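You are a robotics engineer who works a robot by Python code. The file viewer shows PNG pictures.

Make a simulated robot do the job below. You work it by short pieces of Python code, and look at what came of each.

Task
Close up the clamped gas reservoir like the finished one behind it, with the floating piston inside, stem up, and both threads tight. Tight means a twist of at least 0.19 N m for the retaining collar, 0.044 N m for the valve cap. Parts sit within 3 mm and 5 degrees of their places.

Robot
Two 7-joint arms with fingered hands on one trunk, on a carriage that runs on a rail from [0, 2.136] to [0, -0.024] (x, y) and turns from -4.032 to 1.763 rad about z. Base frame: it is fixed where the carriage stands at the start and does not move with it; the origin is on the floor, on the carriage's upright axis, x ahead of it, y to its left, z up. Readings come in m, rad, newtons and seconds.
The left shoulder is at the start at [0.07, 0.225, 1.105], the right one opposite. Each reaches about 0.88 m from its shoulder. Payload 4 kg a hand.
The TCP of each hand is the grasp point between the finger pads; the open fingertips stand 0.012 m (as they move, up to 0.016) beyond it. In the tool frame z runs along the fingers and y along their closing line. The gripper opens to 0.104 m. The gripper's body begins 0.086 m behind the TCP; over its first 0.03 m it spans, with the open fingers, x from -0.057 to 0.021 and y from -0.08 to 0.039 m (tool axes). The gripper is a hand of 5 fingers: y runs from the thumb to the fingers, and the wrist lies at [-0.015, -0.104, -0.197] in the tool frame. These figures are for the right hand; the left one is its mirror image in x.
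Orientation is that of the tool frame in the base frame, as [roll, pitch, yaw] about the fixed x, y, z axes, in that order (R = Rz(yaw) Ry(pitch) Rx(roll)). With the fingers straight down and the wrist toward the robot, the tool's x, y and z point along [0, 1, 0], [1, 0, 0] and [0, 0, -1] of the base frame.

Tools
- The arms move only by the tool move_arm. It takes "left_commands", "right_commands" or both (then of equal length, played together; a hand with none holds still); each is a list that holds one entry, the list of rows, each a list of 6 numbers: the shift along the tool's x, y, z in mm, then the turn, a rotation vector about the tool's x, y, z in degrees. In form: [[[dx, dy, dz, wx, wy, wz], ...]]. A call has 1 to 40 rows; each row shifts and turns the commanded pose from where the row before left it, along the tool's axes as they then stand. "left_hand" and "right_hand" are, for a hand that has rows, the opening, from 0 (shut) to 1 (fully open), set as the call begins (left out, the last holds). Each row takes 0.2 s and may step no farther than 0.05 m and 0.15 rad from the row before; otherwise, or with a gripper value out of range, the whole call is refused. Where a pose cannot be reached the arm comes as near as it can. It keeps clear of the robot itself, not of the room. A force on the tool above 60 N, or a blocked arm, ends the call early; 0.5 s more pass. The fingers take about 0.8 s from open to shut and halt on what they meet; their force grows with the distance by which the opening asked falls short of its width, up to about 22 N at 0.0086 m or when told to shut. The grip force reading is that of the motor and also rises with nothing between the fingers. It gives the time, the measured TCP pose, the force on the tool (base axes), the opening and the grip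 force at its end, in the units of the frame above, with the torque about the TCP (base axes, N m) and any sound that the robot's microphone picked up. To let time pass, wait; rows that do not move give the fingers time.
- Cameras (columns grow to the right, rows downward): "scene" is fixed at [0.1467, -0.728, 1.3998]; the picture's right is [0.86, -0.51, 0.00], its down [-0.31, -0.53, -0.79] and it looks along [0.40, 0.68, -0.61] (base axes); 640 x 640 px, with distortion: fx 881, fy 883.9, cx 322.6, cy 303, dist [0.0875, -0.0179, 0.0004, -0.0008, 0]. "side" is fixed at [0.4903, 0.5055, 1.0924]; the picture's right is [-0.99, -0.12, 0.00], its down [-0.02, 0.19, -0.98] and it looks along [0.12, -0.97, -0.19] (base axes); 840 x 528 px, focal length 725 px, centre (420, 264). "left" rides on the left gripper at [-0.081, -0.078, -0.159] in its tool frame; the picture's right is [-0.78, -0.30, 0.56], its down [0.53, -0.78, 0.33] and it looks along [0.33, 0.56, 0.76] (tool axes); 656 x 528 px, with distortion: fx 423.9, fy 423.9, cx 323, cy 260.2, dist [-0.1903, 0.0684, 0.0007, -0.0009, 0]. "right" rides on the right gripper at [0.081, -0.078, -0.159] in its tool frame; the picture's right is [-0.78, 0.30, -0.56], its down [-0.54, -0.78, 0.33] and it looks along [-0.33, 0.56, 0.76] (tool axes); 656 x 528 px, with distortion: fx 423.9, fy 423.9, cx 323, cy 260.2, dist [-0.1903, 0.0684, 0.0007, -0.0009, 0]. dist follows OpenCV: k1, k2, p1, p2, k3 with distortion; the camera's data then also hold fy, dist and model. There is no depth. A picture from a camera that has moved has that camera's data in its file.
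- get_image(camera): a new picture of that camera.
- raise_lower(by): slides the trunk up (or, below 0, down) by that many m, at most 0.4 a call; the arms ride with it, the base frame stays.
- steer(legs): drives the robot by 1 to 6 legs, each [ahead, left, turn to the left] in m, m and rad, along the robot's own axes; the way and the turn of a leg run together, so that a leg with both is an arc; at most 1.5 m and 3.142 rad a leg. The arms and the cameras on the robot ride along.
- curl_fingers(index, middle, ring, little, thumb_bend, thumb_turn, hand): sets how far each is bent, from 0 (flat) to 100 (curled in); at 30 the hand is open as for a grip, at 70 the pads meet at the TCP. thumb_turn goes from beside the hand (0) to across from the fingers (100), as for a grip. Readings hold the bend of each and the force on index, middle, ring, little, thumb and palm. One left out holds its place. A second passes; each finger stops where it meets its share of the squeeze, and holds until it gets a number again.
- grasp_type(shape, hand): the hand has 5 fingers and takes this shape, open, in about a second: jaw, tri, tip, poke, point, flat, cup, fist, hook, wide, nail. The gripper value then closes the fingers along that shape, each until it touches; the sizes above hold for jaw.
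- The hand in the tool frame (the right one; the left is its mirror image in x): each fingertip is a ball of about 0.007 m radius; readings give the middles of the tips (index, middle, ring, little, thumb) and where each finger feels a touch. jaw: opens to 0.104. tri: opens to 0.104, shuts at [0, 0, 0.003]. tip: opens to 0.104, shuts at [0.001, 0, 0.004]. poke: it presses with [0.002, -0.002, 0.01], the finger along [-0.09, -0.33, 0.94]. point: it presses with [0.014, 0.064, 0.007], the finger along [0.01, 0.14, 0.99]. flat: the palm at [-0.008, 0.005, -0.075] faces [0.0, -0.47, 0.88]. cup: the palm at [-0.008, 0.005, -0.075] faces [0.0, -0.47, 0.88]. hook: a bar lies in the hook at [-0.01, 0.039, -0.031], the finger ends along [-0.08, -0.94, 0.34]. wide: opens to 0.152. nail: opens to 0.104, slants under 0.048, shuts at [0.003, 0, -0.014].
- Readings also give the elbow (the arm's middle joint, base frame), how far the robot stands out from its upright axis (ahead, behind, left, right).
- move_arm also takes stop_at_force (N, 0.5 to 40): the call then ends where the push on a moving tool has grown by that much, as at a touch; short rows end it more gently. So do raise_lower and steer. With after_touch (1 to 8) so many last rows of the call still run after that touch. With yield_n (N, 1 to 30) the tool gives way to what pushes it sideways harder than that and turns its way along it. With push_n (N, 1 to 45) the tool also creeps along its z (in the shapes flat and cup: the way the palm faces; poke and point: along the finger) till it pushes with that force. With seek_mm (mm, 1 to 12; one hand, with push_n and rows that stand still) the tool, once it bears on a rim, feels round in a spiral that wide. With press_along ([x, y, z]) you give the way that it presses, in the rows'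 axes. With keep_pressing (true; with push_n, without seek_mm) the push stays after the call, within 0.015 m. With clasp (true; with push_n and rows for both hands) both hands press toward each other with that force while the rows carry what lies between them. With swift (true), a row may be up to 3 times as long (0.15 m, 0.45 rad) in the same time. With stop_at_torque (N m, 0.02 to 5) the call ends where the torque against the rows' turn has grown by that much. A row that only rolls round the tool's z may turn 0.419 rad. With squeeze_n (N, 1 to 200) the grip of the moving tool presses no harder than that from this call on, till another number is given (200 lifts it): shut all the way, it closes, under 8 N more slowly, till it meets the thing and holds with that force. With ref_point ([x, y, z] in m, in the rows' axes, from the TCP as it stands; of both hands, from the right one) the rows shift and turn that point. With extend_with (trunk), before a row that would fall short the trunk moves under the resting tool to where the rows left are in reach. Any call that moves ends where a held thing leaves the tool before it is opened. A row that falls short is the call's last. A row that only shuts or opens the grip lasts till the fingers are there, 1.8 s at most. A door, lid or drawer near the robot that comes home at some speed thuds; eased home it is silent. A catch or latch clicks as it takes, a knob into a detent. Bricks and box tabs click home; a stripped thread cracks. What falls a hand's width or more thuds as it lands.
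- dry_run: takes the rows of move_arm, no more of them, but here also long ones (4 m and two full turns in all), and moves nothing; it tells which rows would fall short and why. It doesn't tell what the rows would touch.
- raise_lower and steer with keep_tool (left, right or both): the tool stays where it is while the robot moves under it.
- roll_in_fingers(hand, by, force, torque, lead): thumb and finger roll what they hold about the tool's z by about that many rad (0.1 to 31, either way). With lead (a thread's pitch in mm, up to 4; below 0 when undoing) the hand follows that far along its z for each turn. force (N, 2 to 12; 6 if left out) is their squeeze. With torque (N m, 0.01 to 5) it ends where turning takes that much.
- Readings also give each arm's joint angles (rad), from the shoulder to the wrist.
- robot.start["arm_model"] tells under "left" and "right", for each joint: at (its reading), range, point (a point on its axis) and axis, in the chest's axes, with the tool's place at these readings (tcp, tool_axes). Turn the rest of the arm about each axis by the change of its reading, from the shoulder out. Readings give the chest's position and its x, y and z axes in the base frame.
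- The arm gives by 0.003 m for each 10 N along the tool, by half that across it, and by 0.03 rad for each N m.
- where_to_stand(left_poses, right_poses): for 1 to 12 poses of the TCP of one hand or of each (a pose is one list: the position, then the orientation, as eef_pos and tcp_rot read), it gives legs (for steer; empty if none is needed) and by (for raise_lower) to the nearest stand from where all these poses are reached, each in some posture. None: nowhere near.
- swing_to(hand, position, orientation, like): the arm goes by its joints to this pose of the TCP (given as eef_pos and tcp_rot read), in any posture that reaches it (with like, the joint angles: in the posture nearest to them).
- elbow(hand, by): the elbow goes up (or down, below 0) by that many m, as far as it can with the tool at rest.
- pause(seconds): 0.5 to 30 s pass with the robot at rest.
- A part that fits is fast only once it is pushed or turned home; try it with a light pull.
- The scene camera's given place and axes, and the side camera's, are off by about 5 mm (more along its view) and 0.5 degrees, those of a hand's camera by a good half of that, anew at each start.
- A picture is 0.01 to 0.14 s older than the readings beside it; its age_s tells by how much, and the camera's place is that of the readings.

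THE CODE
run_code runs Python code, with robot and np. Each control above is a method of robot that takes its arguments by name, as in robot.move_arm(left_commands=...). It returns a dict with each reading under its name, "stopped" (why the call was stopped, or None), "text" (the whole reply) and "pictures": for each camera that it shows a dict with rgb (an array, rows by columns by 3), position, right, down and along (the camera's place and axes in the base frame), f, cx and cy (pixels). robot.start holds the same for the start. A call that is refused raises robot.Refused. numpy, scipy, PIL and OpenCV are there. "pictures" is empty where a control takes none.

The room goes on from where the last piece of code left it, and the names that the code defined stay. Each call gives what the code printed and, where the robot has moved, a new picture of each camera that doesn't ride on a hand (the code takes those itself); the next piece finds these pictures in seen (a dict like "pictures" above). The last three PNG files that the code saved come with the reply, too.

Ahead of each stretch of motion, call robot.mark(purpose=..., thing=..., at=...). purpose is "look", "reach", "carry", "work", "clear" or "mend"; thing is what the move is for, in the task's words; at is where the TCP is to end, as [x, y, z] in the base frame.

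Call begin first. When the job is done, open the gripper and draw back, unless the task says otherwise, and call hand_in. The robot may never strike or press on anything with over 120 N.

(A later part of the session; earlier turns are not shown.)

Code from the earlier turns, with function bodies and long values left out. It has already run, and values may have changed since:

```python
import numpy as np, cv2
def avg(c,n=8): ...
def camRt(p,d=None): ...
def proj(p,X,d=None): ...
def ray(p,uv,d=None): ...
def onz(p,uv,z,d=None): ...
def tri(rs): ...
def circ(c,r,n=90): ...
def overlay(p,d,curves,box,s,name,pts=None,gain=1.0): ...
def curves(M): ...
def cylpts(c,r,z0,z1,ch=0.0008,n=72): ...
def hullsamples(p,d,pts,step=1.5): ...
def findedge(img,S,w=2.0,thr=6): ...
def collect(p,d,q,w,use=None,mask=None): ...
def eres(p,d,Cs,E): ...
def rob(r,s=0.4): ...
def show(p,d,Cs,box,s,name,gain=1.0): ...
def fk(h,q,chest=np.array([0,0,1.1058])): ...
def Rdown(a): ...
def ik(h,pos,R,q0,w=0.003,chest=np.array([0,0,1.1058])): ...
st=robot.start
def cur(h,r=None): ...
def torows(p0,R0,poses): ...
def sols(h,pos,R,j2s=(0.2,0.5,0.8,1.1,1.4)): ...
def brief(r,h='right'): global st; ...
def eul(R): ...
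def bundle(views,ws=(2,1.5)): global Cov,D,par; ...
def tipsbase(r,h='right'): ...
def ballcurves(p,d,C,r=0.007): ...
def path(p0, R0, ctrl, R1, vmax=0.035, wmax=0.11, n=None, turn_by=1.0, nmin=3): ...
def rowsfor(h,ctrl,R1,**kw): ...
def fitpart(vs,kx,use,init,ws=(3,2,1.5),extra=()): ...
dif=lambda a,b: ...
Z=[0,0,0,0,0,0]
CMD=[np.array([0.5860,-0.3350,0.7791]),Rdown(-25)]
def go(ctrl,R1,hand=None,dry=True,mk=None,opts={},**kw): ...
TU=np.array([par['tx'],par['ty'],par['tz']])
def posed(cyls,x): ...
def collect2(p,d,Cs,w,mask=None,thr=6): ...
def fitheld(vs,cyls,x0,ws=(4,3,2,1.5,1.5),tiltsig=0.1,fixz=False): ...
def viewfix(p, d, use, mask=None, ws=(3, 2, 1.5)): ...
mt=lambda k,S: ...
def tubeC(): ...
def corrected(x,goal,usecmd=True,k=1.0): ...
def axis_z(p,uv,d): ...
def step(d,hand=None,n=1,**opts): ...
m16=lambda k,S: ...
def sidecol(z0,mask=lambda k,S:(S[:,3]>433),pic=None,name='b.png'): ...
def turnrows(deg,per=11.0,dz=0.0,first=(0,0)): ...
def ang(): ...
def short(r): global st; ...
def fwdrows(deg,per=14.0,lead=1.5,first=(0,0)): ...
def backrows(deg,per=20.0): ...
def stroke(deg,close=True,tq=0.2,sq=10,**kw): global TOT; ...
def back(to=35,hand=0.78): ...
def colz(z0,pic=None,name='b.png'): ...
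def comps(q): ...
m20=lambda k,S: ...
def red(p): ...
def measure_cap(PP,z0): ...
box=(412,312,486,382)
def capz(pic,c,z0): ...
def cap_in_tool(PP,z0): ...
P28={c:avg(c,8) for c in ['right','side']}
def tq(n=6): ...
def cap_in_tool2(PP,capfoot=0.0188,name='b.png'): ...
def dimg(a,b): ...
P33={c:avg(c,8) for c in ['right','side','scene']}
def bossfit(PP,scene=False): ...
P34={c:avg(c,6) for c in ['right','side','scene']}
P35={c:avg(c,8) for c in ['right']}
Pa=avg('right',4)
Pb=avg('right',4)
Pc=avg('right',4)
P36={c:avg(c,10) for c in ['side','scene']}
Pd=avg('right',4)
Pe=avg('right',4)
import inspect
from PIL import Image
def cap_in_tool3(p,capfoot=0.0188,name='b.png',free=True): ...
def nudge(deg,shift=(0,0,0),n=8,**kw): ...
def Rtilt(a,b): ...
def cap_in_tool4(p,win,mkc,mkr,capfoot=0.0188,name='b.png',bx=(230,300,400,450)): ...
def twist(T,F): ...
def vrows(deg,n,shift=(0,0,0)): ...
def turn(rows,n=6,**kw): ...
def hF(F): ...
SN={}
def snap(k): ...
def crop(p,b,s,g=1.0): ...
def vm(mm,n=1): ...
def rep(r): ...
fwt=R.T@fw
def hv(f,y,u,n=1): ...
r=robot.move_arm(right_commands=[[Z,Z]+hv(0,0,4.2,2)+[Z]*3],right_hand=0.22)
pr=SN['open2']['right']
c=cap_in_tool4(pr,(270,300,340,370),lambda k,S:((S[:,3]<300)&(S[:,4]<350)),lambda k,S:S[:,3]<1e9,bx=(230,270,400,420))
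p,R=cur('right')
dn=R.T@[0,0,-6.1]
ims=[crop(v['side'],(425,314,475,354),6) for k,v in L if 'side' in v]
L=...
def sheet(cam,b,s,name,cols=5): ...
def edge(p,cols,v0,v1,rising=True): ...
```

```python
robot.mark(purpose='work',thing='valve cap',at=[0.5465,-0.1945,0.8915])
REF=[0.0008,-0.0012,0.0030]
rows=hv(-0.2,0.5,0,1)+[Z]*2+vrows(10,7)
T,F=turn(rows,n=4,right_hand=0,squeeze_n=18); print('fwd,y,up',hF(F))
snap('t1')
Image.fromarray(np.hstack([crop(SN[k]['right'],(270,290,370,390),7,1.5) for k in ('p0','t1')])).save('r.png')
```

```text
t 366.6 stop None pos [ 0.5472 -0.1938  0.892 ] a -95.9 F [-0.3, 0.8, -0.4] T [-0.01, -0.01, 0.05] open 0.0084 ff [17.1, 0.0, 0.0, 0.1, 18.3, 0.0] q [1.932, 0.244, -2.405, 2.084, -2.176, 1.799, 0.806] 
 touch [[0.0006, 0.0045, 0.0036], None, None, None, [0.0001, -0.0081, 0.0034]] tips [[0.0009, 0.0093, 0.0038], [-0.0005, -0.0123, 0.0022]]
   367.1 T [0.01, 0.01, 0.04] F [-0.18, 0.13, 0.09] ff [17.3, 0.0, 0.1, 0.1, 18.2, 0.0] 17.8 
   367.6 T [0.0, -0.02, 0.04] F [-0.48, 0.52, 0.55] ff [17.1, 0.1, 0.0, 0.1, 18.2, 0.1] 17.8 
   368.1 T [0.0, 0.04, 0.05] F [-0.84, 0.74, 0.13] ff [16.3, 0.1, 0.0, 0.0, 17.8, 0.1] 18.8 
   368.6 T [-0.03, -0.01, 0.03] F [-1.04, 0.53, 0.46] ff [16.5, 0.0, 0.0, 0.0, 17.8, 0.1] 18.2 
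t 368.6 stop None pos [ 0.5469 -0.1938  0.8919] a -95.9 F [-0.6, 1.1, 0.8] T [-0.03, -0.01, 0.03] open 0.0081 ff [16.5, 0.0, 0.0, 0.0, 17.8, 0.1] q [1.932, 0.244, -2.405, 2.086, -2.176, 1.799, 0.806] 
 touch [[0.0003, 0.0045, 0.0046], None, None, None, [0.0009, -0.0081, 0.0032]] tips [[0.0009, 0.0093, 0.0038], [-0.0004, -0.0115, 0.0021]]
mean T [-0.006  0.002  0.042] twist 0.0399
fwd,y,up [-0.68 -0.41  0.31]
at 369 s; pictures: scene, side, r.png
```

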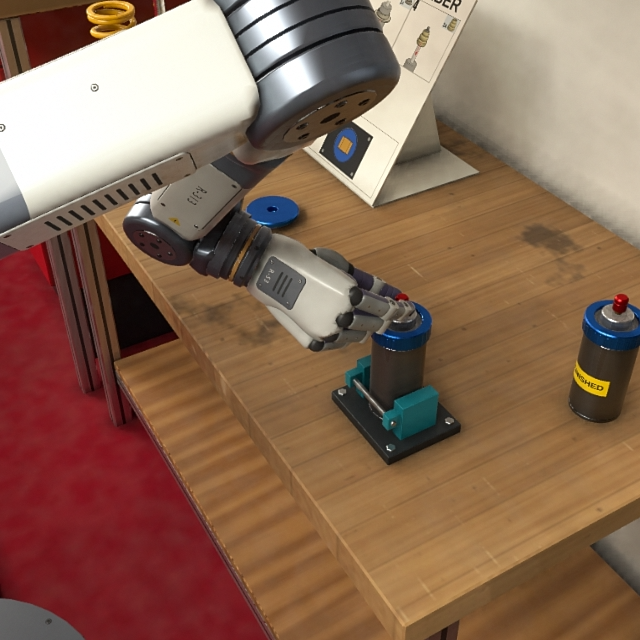

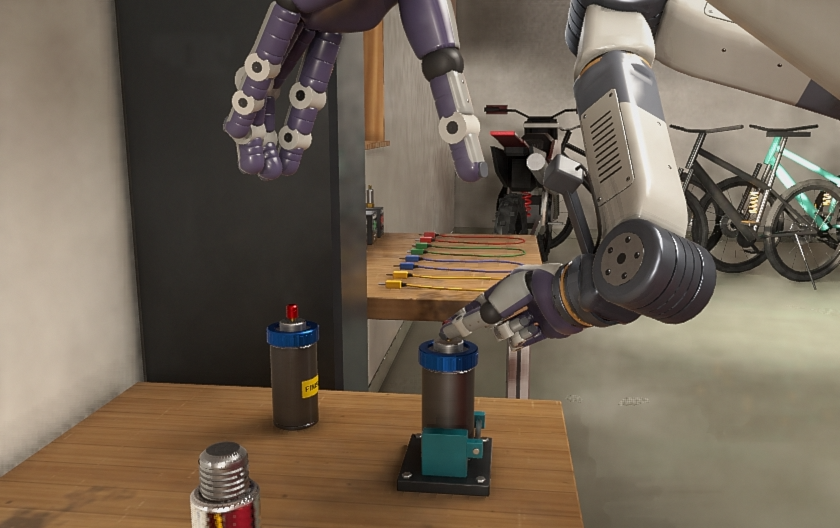

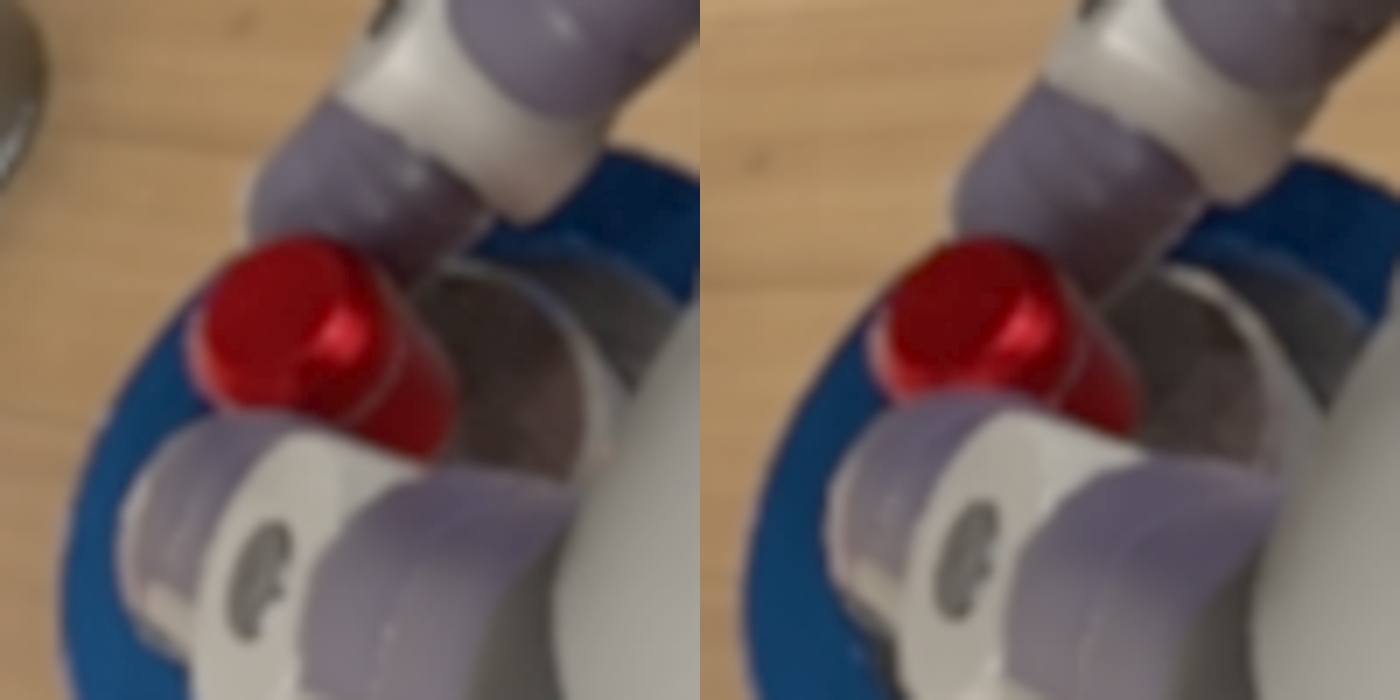

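```python
T,F=turn(vrows(7,4,fwt*0.3),n=7,stop_at_torque=0.06); print('fwd,y,up',hF(F))
snap('t2')
Image.fromarray(np.hstack([crop(SN[k]['right'],(270,290,370,390),7,1.5) for k in ('t1','t2')])).save('r.png')
```

```text
t 369.6 stop None pos [ 0.5471 -0.1933  0.8912] a -102.9 F [-2.4, -0.3, 0.2] T [-0.04, -0.01, -0.01] open 0.0081 ff [17.4, 0.0, 0.0, 0.0, 17.3, 0.1] q [1.899, 0.215, -2.356, 2.0, -2.07, 1.854, 0.824] 
 touch [[0.0013, 0.0061, 0.0028], None, None, None, [0.0003, -0.0069, 0.0019]] tips [[0.0009, 0.0093, 0.0038], [-0.0004, -0.0115, 0.0021]]
   370.1 T [-0.04, 0.0, 0.07] F [-1.92, 0.45, 0.21] ff [17.4, 0.0, 0.1, 0.0, 17.2, 0.0] 17.9 
   370.6 T [-0.02, -0.03, 0.03] F [-1.88, 0.39, -0.09] ff [17.3, 0.0, 0.1, 0.0, 17.3, 0.1] 18.4 
   371.1 T [0.01, 0.02, 0.05] F [-2.26, 0.9, 0.12] ff [17.2, 0.0, 0.0, 0.1, 17.3, 0.1] 17.6 
   371.6 T [0.03, -0.01, 0.08] F [-2.18, 0.62, -0.18] ff [17.2, 0.0, 0.0, 0.0, 17.3, 0.1] 18.3 
   372.1 T [-0.01, 0.0, 0.02] F [-1.79, 0.89, 0.24] ff [17.3, 0.1, 0.0, 0.0, 17.2, 0.0] 17.9 
   372.6 T [0.02, 0.02, 0.02] F [-2.25, 1.1, 0.11] ff [17.3, 0.0, 0.0, 0.0, 17.2, 0.1] 17.6 
   373.1 T [-0.01, 0.01, 0.03] F [-2.57, 0.83, 0.22] ff [17.3, 0.0, 0.0, 0.0, 17.3, 0.0] 18.0 
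t 373.1 stop None pos [ 0.5473 -0.1934  0.8912] a -102.9 F [-2.1, 0.5, 0.1] T [-0.01, 0.01, 0.03] open 0.0081 ff [17.3, 0.0, 0.0, 0.0, 17.3, 0.0] q [1.899, 0.215, -2.356, 1.998, -2.07, 1.854, 0.824] 
 touch [[0.0009, 0.0061, 0.0028], None, None, None, [-0.0004, -0.0071, 0.0019]] tips [[0.0009, 0.0093, 0.0038], [-0.0004, -0.0115, 0.0021]]
mean T [-0.008  0.     0.036] twist 0.0328
fwd,y,up [-2.23 -0.25  0.09]
at 373 s; pictures: scene, side, r.png
```

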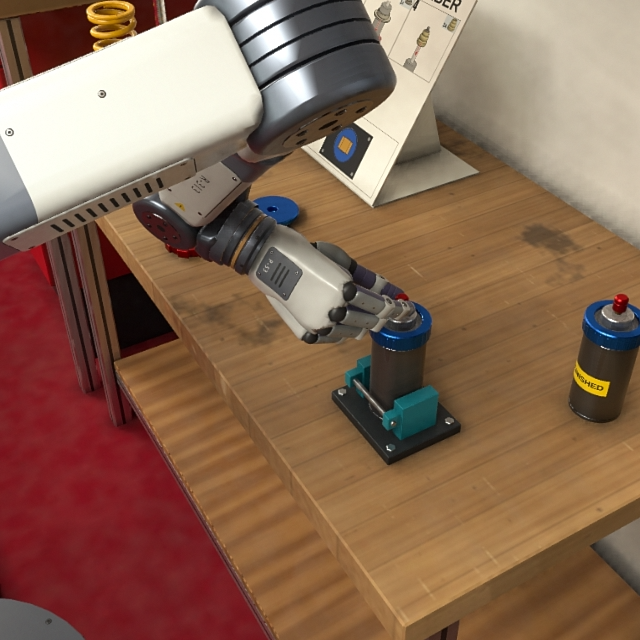

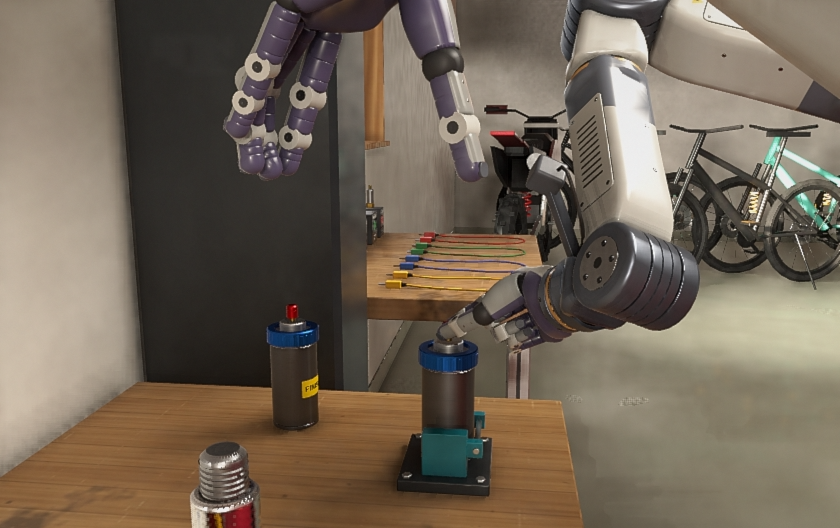

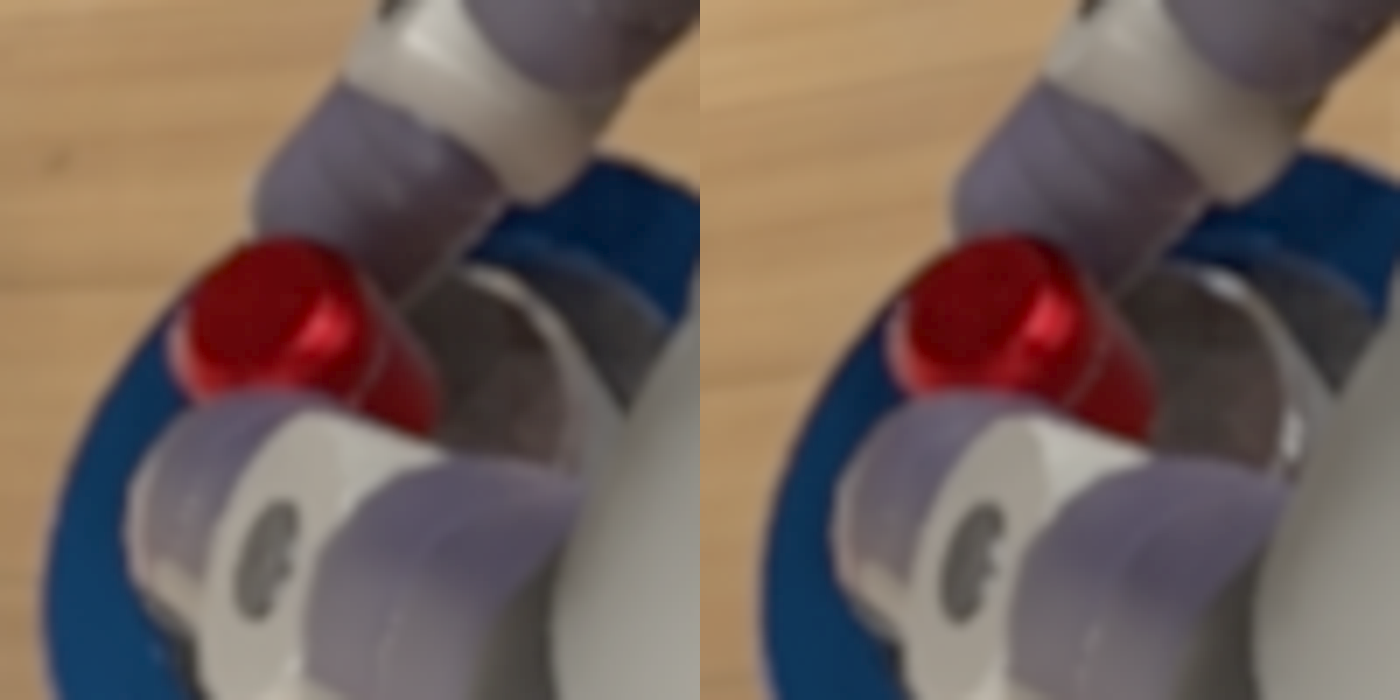

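```python
def captrack(p):
    a=p['rgb'].astype(float); v=(a[...,0]-np.maximum(a[...,1],a[...,2]))/(a[...,0]+15)
    def cross(x,th=0.5):
        i=np.argmax(x>th); return i-1+(th-x[i-1])/(x[i]-x[i-1])
    top=min(cross(v[305:345,u]) +305 for u in range(303,318) if (v[305:345,u]>0.5).any())
    vr=int(round(top+13)); left=np.mean([cross(v[w,280:320])+280 for w in (vr-1,vr,vr+1)])
    return np.round([left,top,left-0.63*(top-322)],2)
for k in ('a114','a134','open1','p0','p1','p2','p3','p4','p5','p6','open2','t1','t2'): print(k,captrack(SN[k]['right']))
def turn(rows,n=6,**kw):
    r=robot.move_arm(right_commands=[rows],ref_point=REF,**kw); short(r)
    T=[r['right_wrist_torque']];F=[];C=[]
    for i in range(n):
        r=robot.pause(seconds=0.5); T.append(r['right_wrist_torque']); F.append(r['right_mean force'])
        if 'right_touch' in r: C.append([r['right_touch'][j] for j in (0,4)])
        if 'heard' in r: print('HEARD',r['heard'])
    short(r); T=np.array(T); print('Tz',T[:,2]); T=T.mean(0);F=np.array(F).mean(0)
    try: print('touch',(np.mean(C,0)*1000).round(1).tolist(),'tips',[r['right_fingertips'][j] for j in (0,4)])
    except Exception as e: print(C)
    print('mean T',T.round(3),'twist',round(twist(T,F),4),'fwd,y,up',hF(F)); return T,F
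T,F=turn(vrows(5,5,fwt*-1.3),n=9,stop_at_torque=0.06)
snap('t3'); print(captrack(SN['t3']['right']))
Image.fromarray(np.hstack([crop(SN[k]['right'],(270,290,370,390),7,1.5) for k in ('t2','t3')])).save('r.png')
```

```text
a114 [295.94 321.66 296.15]
a134 [288.9  322.75 288.42]
open1 [299.13 321.34 299.55]
p0 [298.23 323.31 297.41]
p1 [300.43 325.97 297.93]
p2 [302.28 326.86 299.22]
p3 [301.41 325.64 299.12]
p4 [300.8  323.95 299.57]
p5 [301.03 318.03 303.53]
p6 [301.58 318.22 303.95]
open2 [298.83 322.28 298.65]
t1 [295.95 323.63 294.93]
t2 [298.7  323.3  297.89]
t 375.0 stop None pos [ 0.5466 -0.193   0.8915] a -107.7 F [0.7, 0.7, 0.0] T [-0.03, 0.02, 0.07] open 0.0081 ff [16.9, 0.1, 0.0, 0.0, 17.6, 0.0] q [1.876, 0.195, -2.325, 1.941, -1.995, 1.895, 0.84] 
t 379.6 stop None pos [ 0.5466 -0.193   0.8915] a -107.7 F [0.2, 1.1, 0.1] T [-0.02, 0.01, 0.05] open 0.0081 ff [16.9, 0.1, 0.1, 0.0, 17.5, 0.1] q [1.876, 0.195, -2.325, 1.941, -1.997, 1.895, 0.841] 
Tz [0.07 0.07 0.12 0.07 0.04 0.11 0.07 0.1  0.04 0.05]
touch [[1.0, 5.9, 2.9], [1.0, -7.0, 2.2]] tips [[0.0009, 0.0093, 0.0038], [-0.0004, -0.0115, 0.0021]]
mean T [0.002 0.007 0.074] twist 0.072 fwd,y,up [-0.52 -0.46  0.09]
[297.48 323.6  296.47]
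at 380 s; pictures: scene, side, r.png
```

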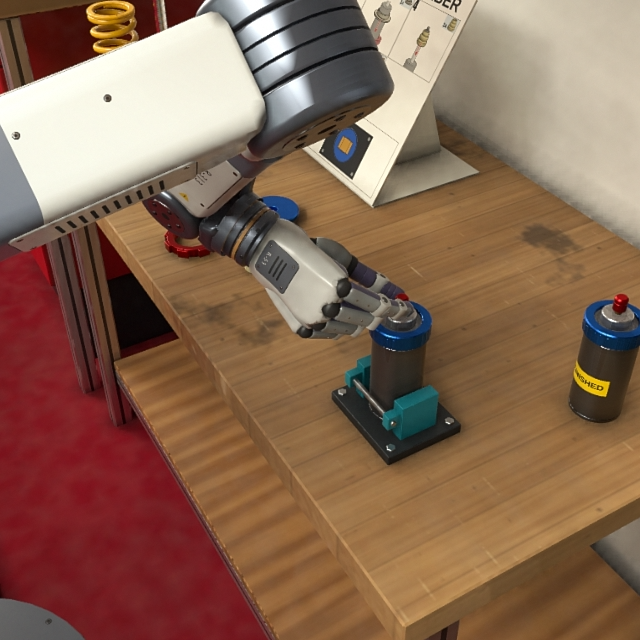

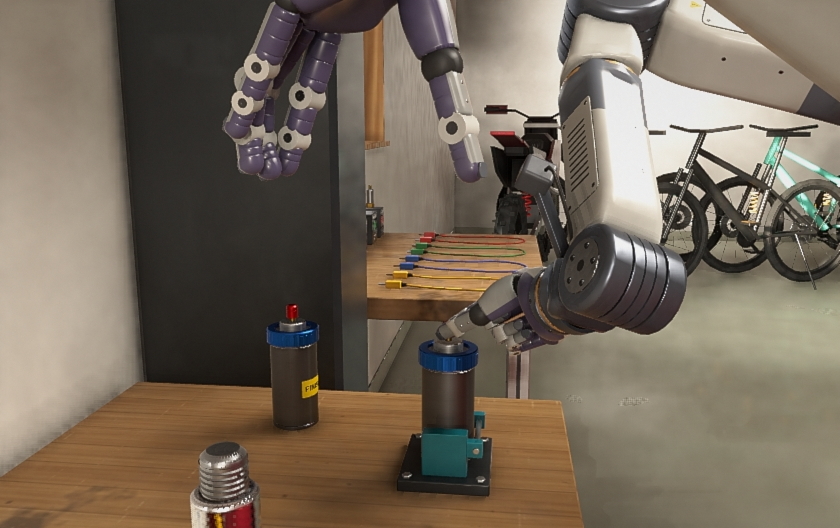

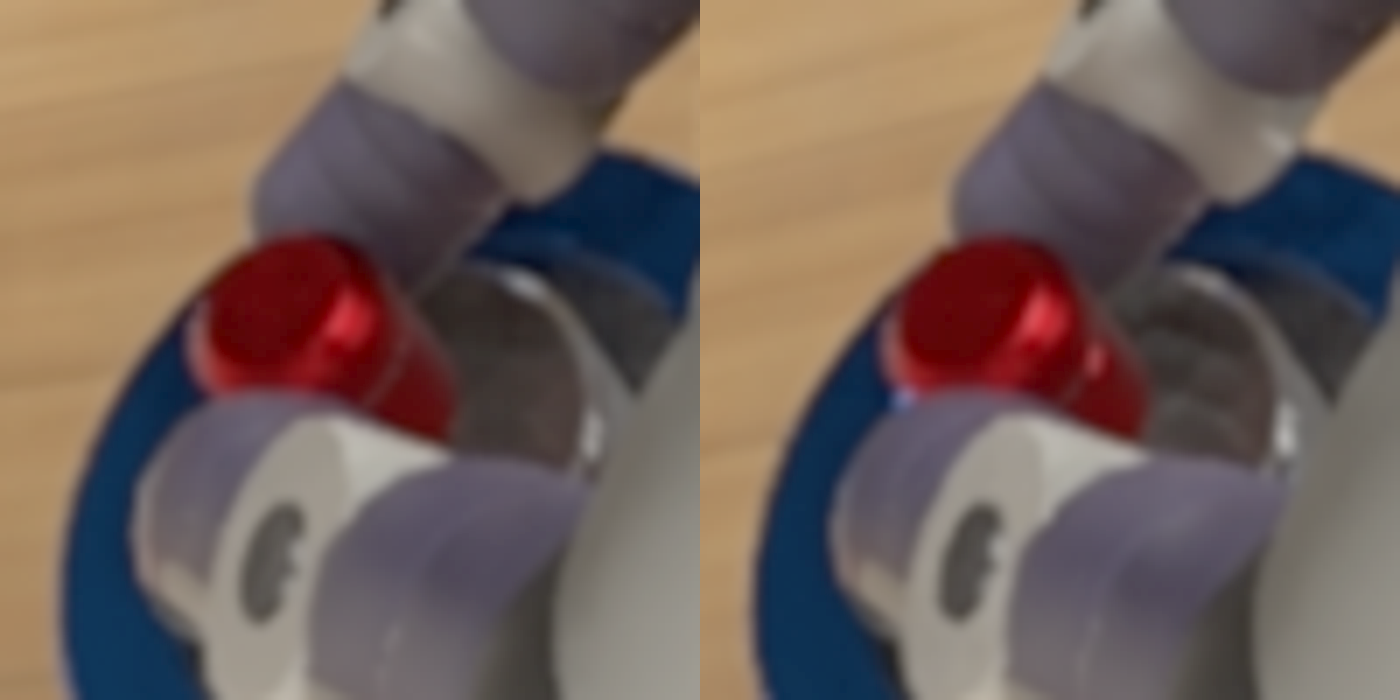

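```python
p0,R0=cur('right'); CMD[:]=[p0,R0]
f=R0[:,2]*[1,1,0]; f/=np.linalg.norm(f)
tgt=p0-f*0.07+[0,-0.03,0.11]
poses=[(p0,R0),(p0,R0)]+path(p0,R0,[p0-f*0.012+[0,0,0.05],tgt],R0,vmax=0.03)
rr=torows(p0,R0,poses)
d=robot.dry_run(right_commands=rr); print(d['text'][:400])
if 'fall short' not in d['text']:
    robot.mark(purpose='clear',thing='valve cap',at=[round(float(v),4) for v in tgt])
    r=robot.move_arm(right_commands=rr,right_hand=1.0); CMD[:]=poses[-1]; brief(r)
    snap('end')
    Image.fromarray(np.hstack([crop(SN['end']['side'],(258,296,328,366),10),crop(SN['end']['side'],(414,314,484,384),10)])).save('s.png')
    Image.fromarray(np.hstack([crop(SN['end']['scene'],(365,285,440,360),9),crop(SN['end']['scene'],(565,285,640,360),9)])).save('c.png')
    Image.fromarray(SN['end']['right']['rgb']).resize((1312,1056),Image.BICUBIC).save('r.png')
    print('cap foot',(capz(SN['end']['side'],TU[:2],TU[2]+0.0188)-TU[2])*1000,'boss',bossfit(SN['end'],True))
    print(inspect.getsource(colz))
```

```text
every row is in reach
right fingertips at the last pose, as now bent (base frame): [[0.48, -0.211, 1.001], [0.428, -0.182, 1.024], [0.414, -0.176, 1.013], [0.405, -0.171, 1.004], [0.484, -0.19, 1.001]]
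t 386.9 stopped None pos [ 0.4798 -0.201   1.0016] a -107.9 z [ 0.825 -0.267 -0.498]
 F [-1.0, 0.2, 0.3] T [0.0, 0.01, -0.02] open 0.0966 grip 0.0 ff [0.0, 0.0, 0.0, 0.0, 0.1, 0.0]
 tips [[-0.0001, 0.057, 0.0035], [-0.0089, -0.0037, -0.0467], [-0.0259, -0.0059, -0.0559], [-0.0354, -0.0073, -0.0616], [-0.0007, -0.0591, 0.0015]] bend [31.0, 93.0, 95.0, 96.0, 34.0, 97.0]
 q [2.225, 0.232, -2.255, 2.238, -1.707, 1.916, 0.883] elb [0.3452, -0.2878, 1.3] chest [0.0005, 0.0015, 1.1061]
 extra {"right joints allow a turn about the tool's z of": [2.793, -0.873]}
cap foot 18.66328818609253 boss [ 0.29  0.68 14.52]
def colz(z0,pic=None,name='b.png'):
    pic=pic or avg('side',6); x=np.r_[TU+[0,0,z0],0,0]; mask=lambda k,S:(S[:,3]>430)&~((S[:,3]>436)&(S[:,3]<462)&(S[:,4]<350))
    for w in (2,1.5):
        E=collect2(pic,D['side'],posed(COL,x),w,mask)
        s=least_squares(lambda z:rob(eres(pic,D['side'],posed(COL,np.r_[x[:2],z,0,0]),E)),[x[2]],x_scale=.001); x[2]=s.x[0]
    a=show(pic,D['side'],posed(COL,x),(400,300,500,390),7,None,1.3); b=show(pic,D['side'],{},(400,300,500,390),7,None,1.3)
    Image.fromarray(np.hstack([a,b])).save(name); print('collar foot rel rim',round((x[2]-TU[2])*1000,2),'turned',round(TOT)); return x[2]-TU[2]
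at 393 s; pictures: scene, side, s.png, c.png, r.png
```

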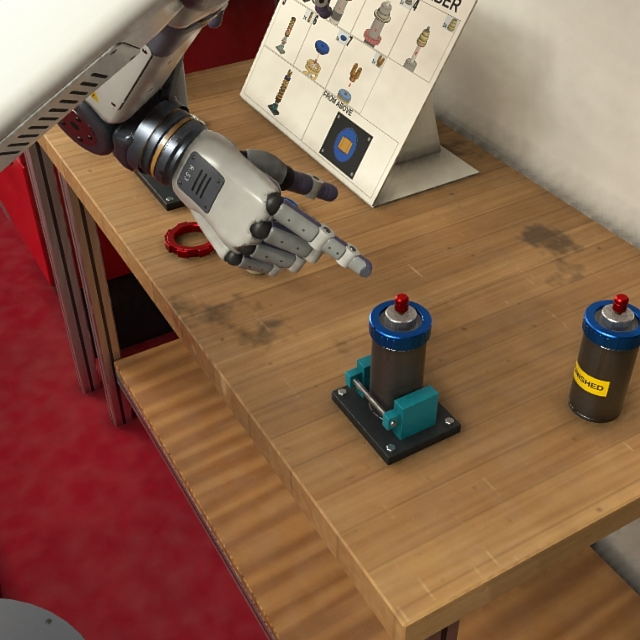

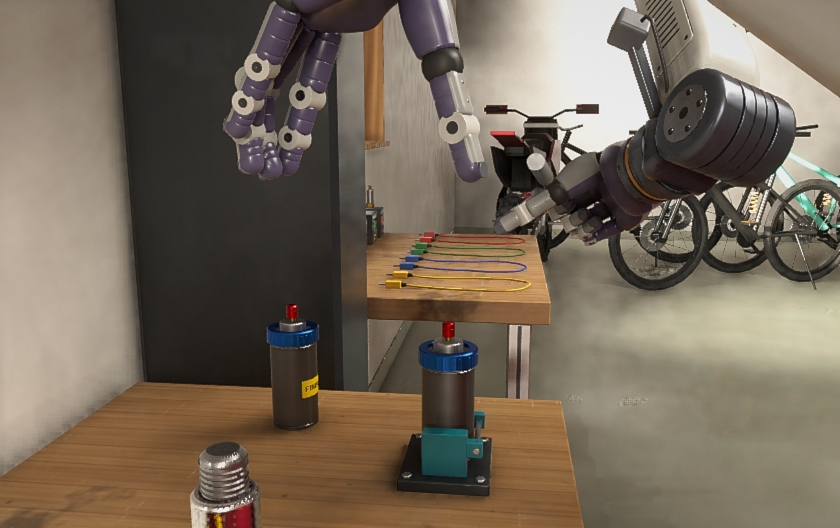

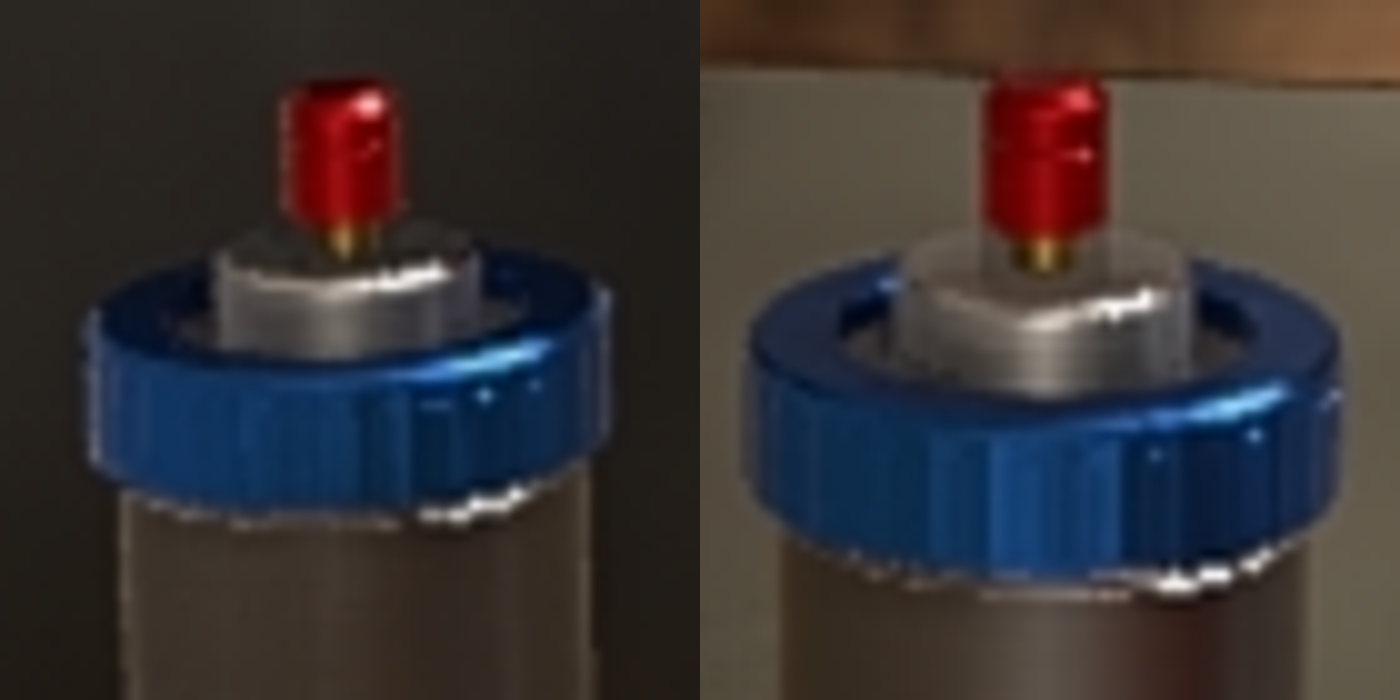

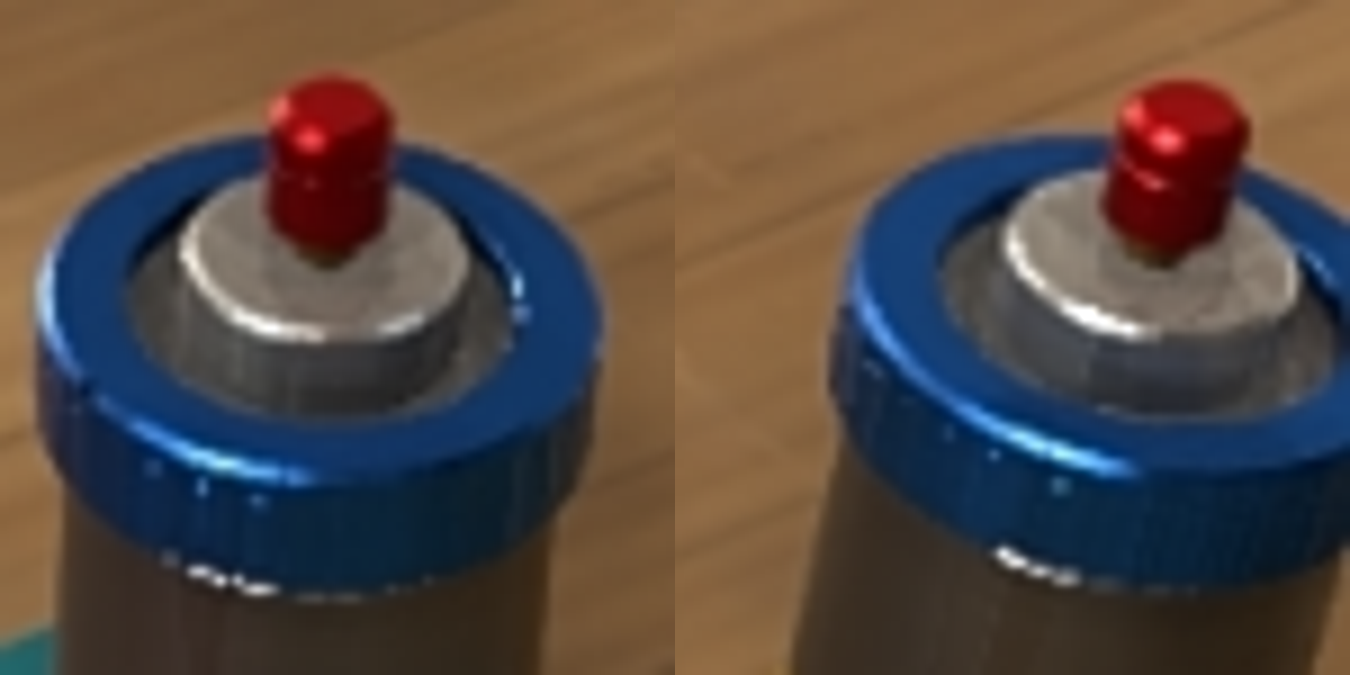

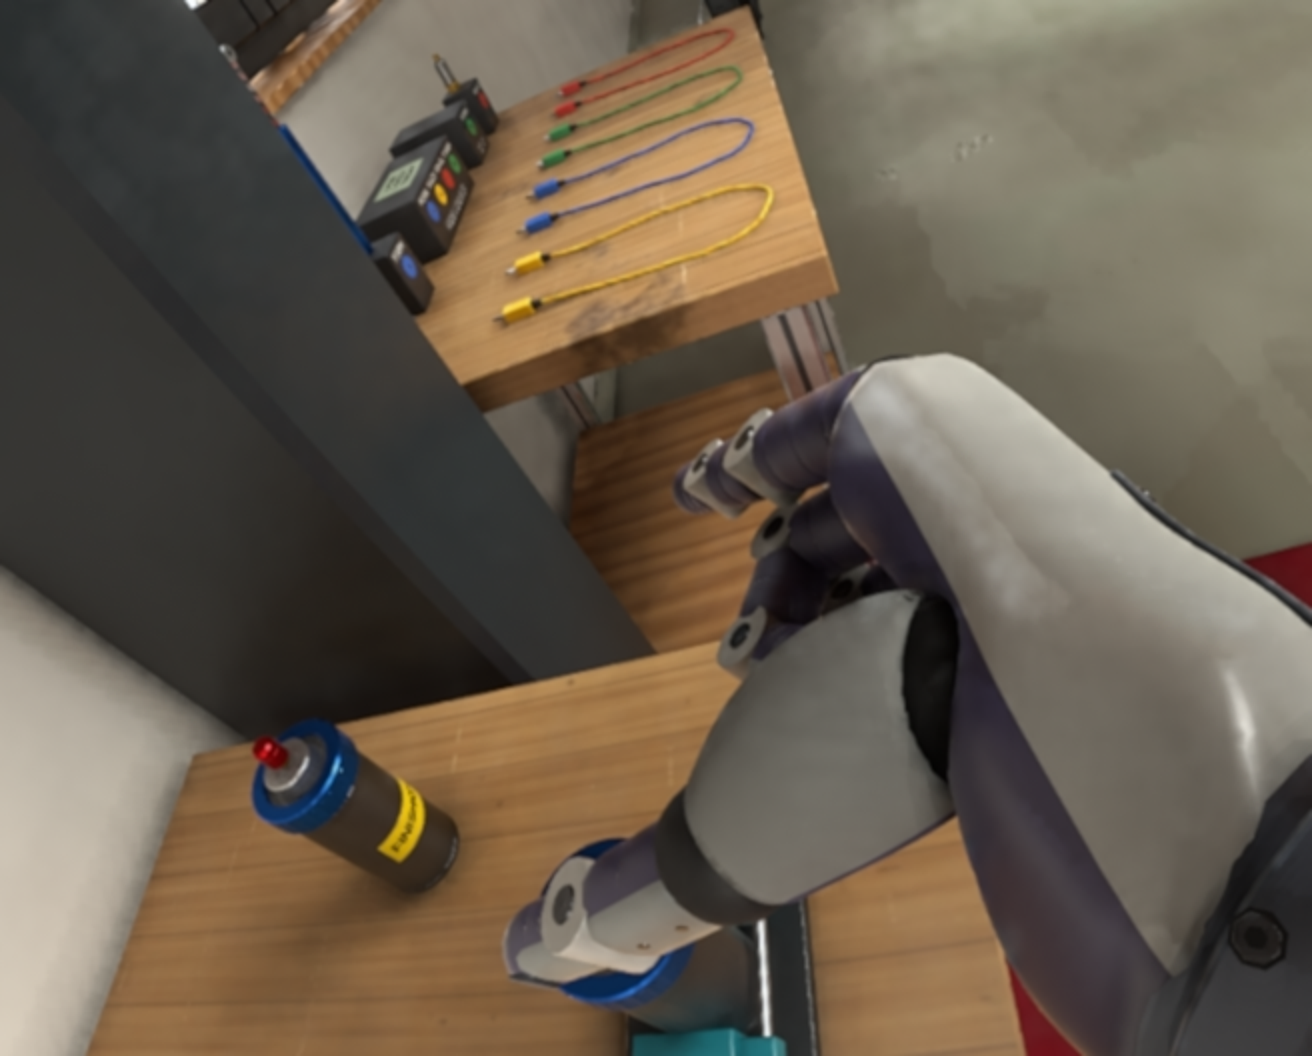

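```python
print('heard' in st, st.get('heard'))
colz(-0.012,SN['end']['side']) if False else None
ref_pic=SN['t3']['side']; 
for k in ('a114','end'):
    a=SN[k]['side']['rgb'].astype(float)[352:376,418:480]; print(k,np.abs(a-P28['side']['rgb'].astype(float)[352:376,418:480]).mean().round(2))
s0=robot.start['pictures']
Image.fromarray(np.hstack([s0['scene']['rgb'],SN['end']['scene']['rgb']])).save('c.png')
Image.fromarray(np.vstack([s0['side']['rgb'],SN['end']['side']['rgb']])).save('s.png')
Image.fromarray(np.hstack([crop(P28['side'],box,8),crop(SN['end']['side'],box,8)])).save('b.png')
```

```text
False None
a114 8.59
end 3.78
at 393 s; pictures: c.png, s.png, b.png
```

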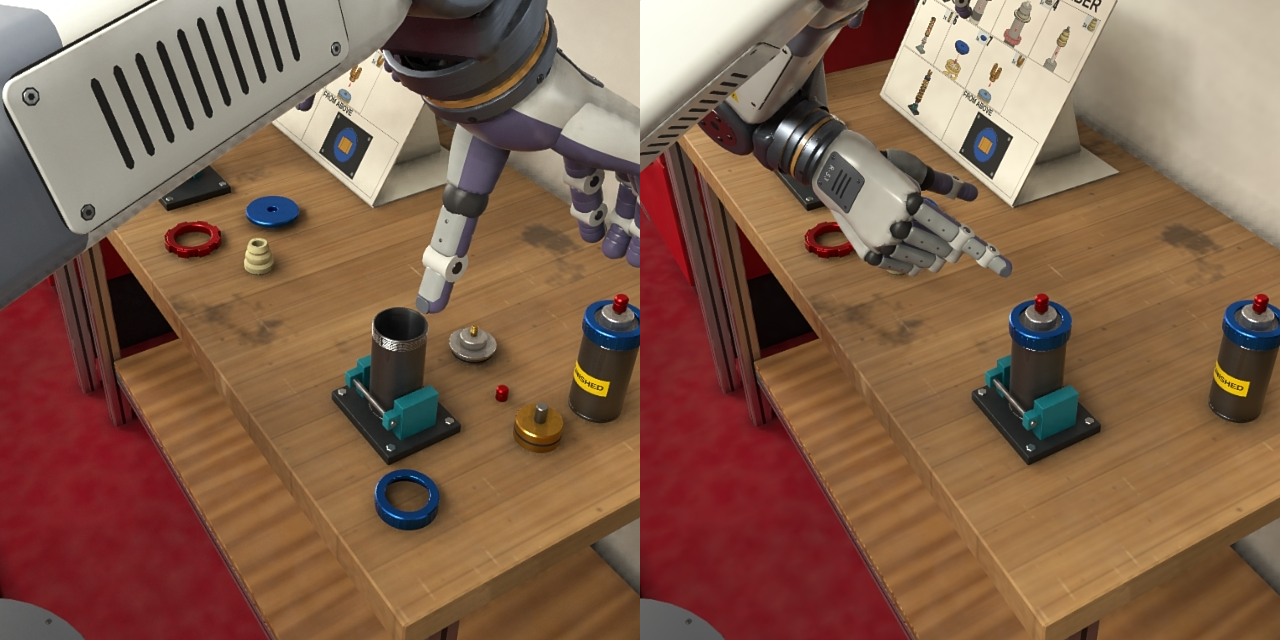

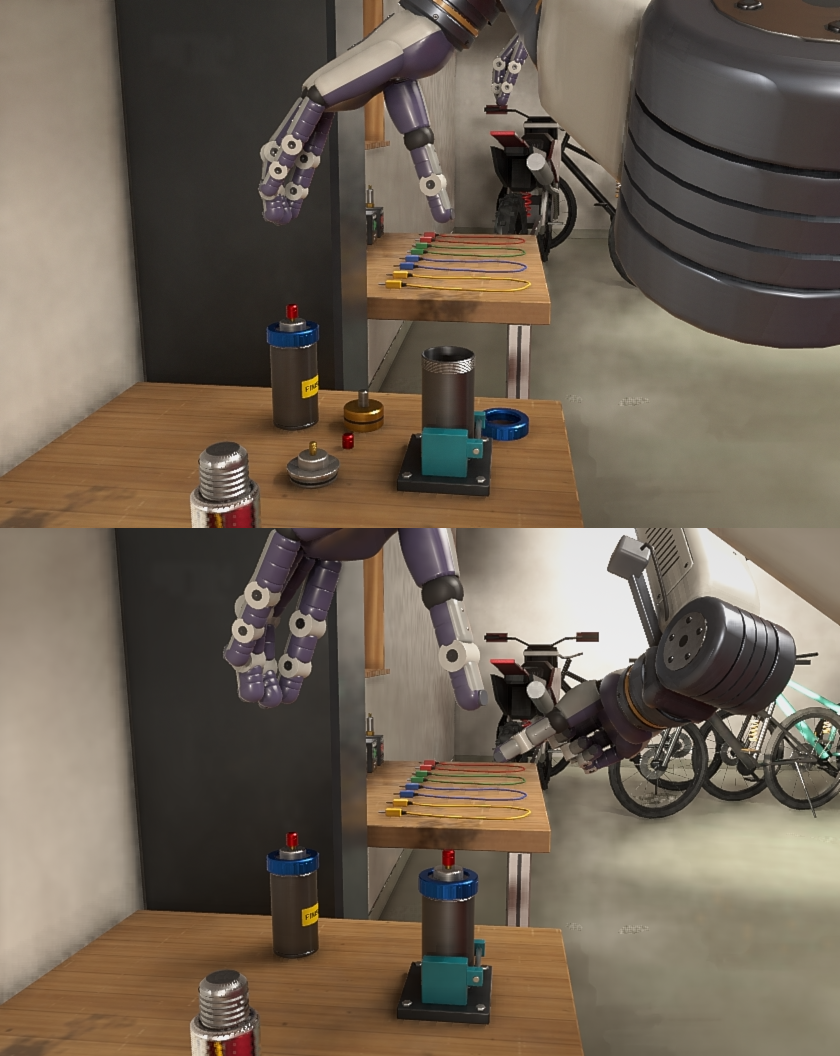

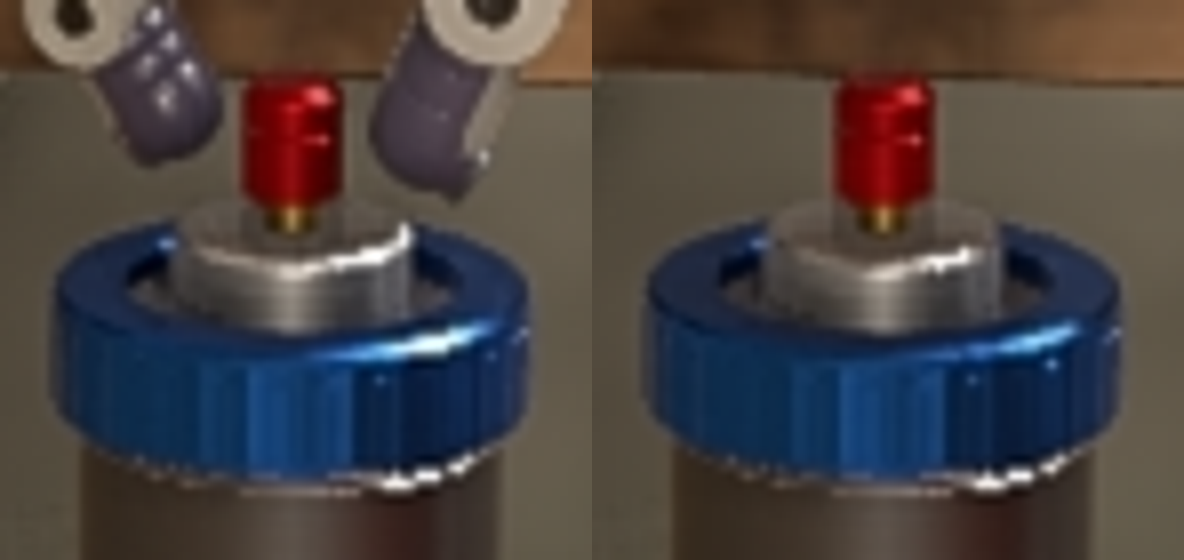

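Request:
hand_in()

```text
Handed in.
```

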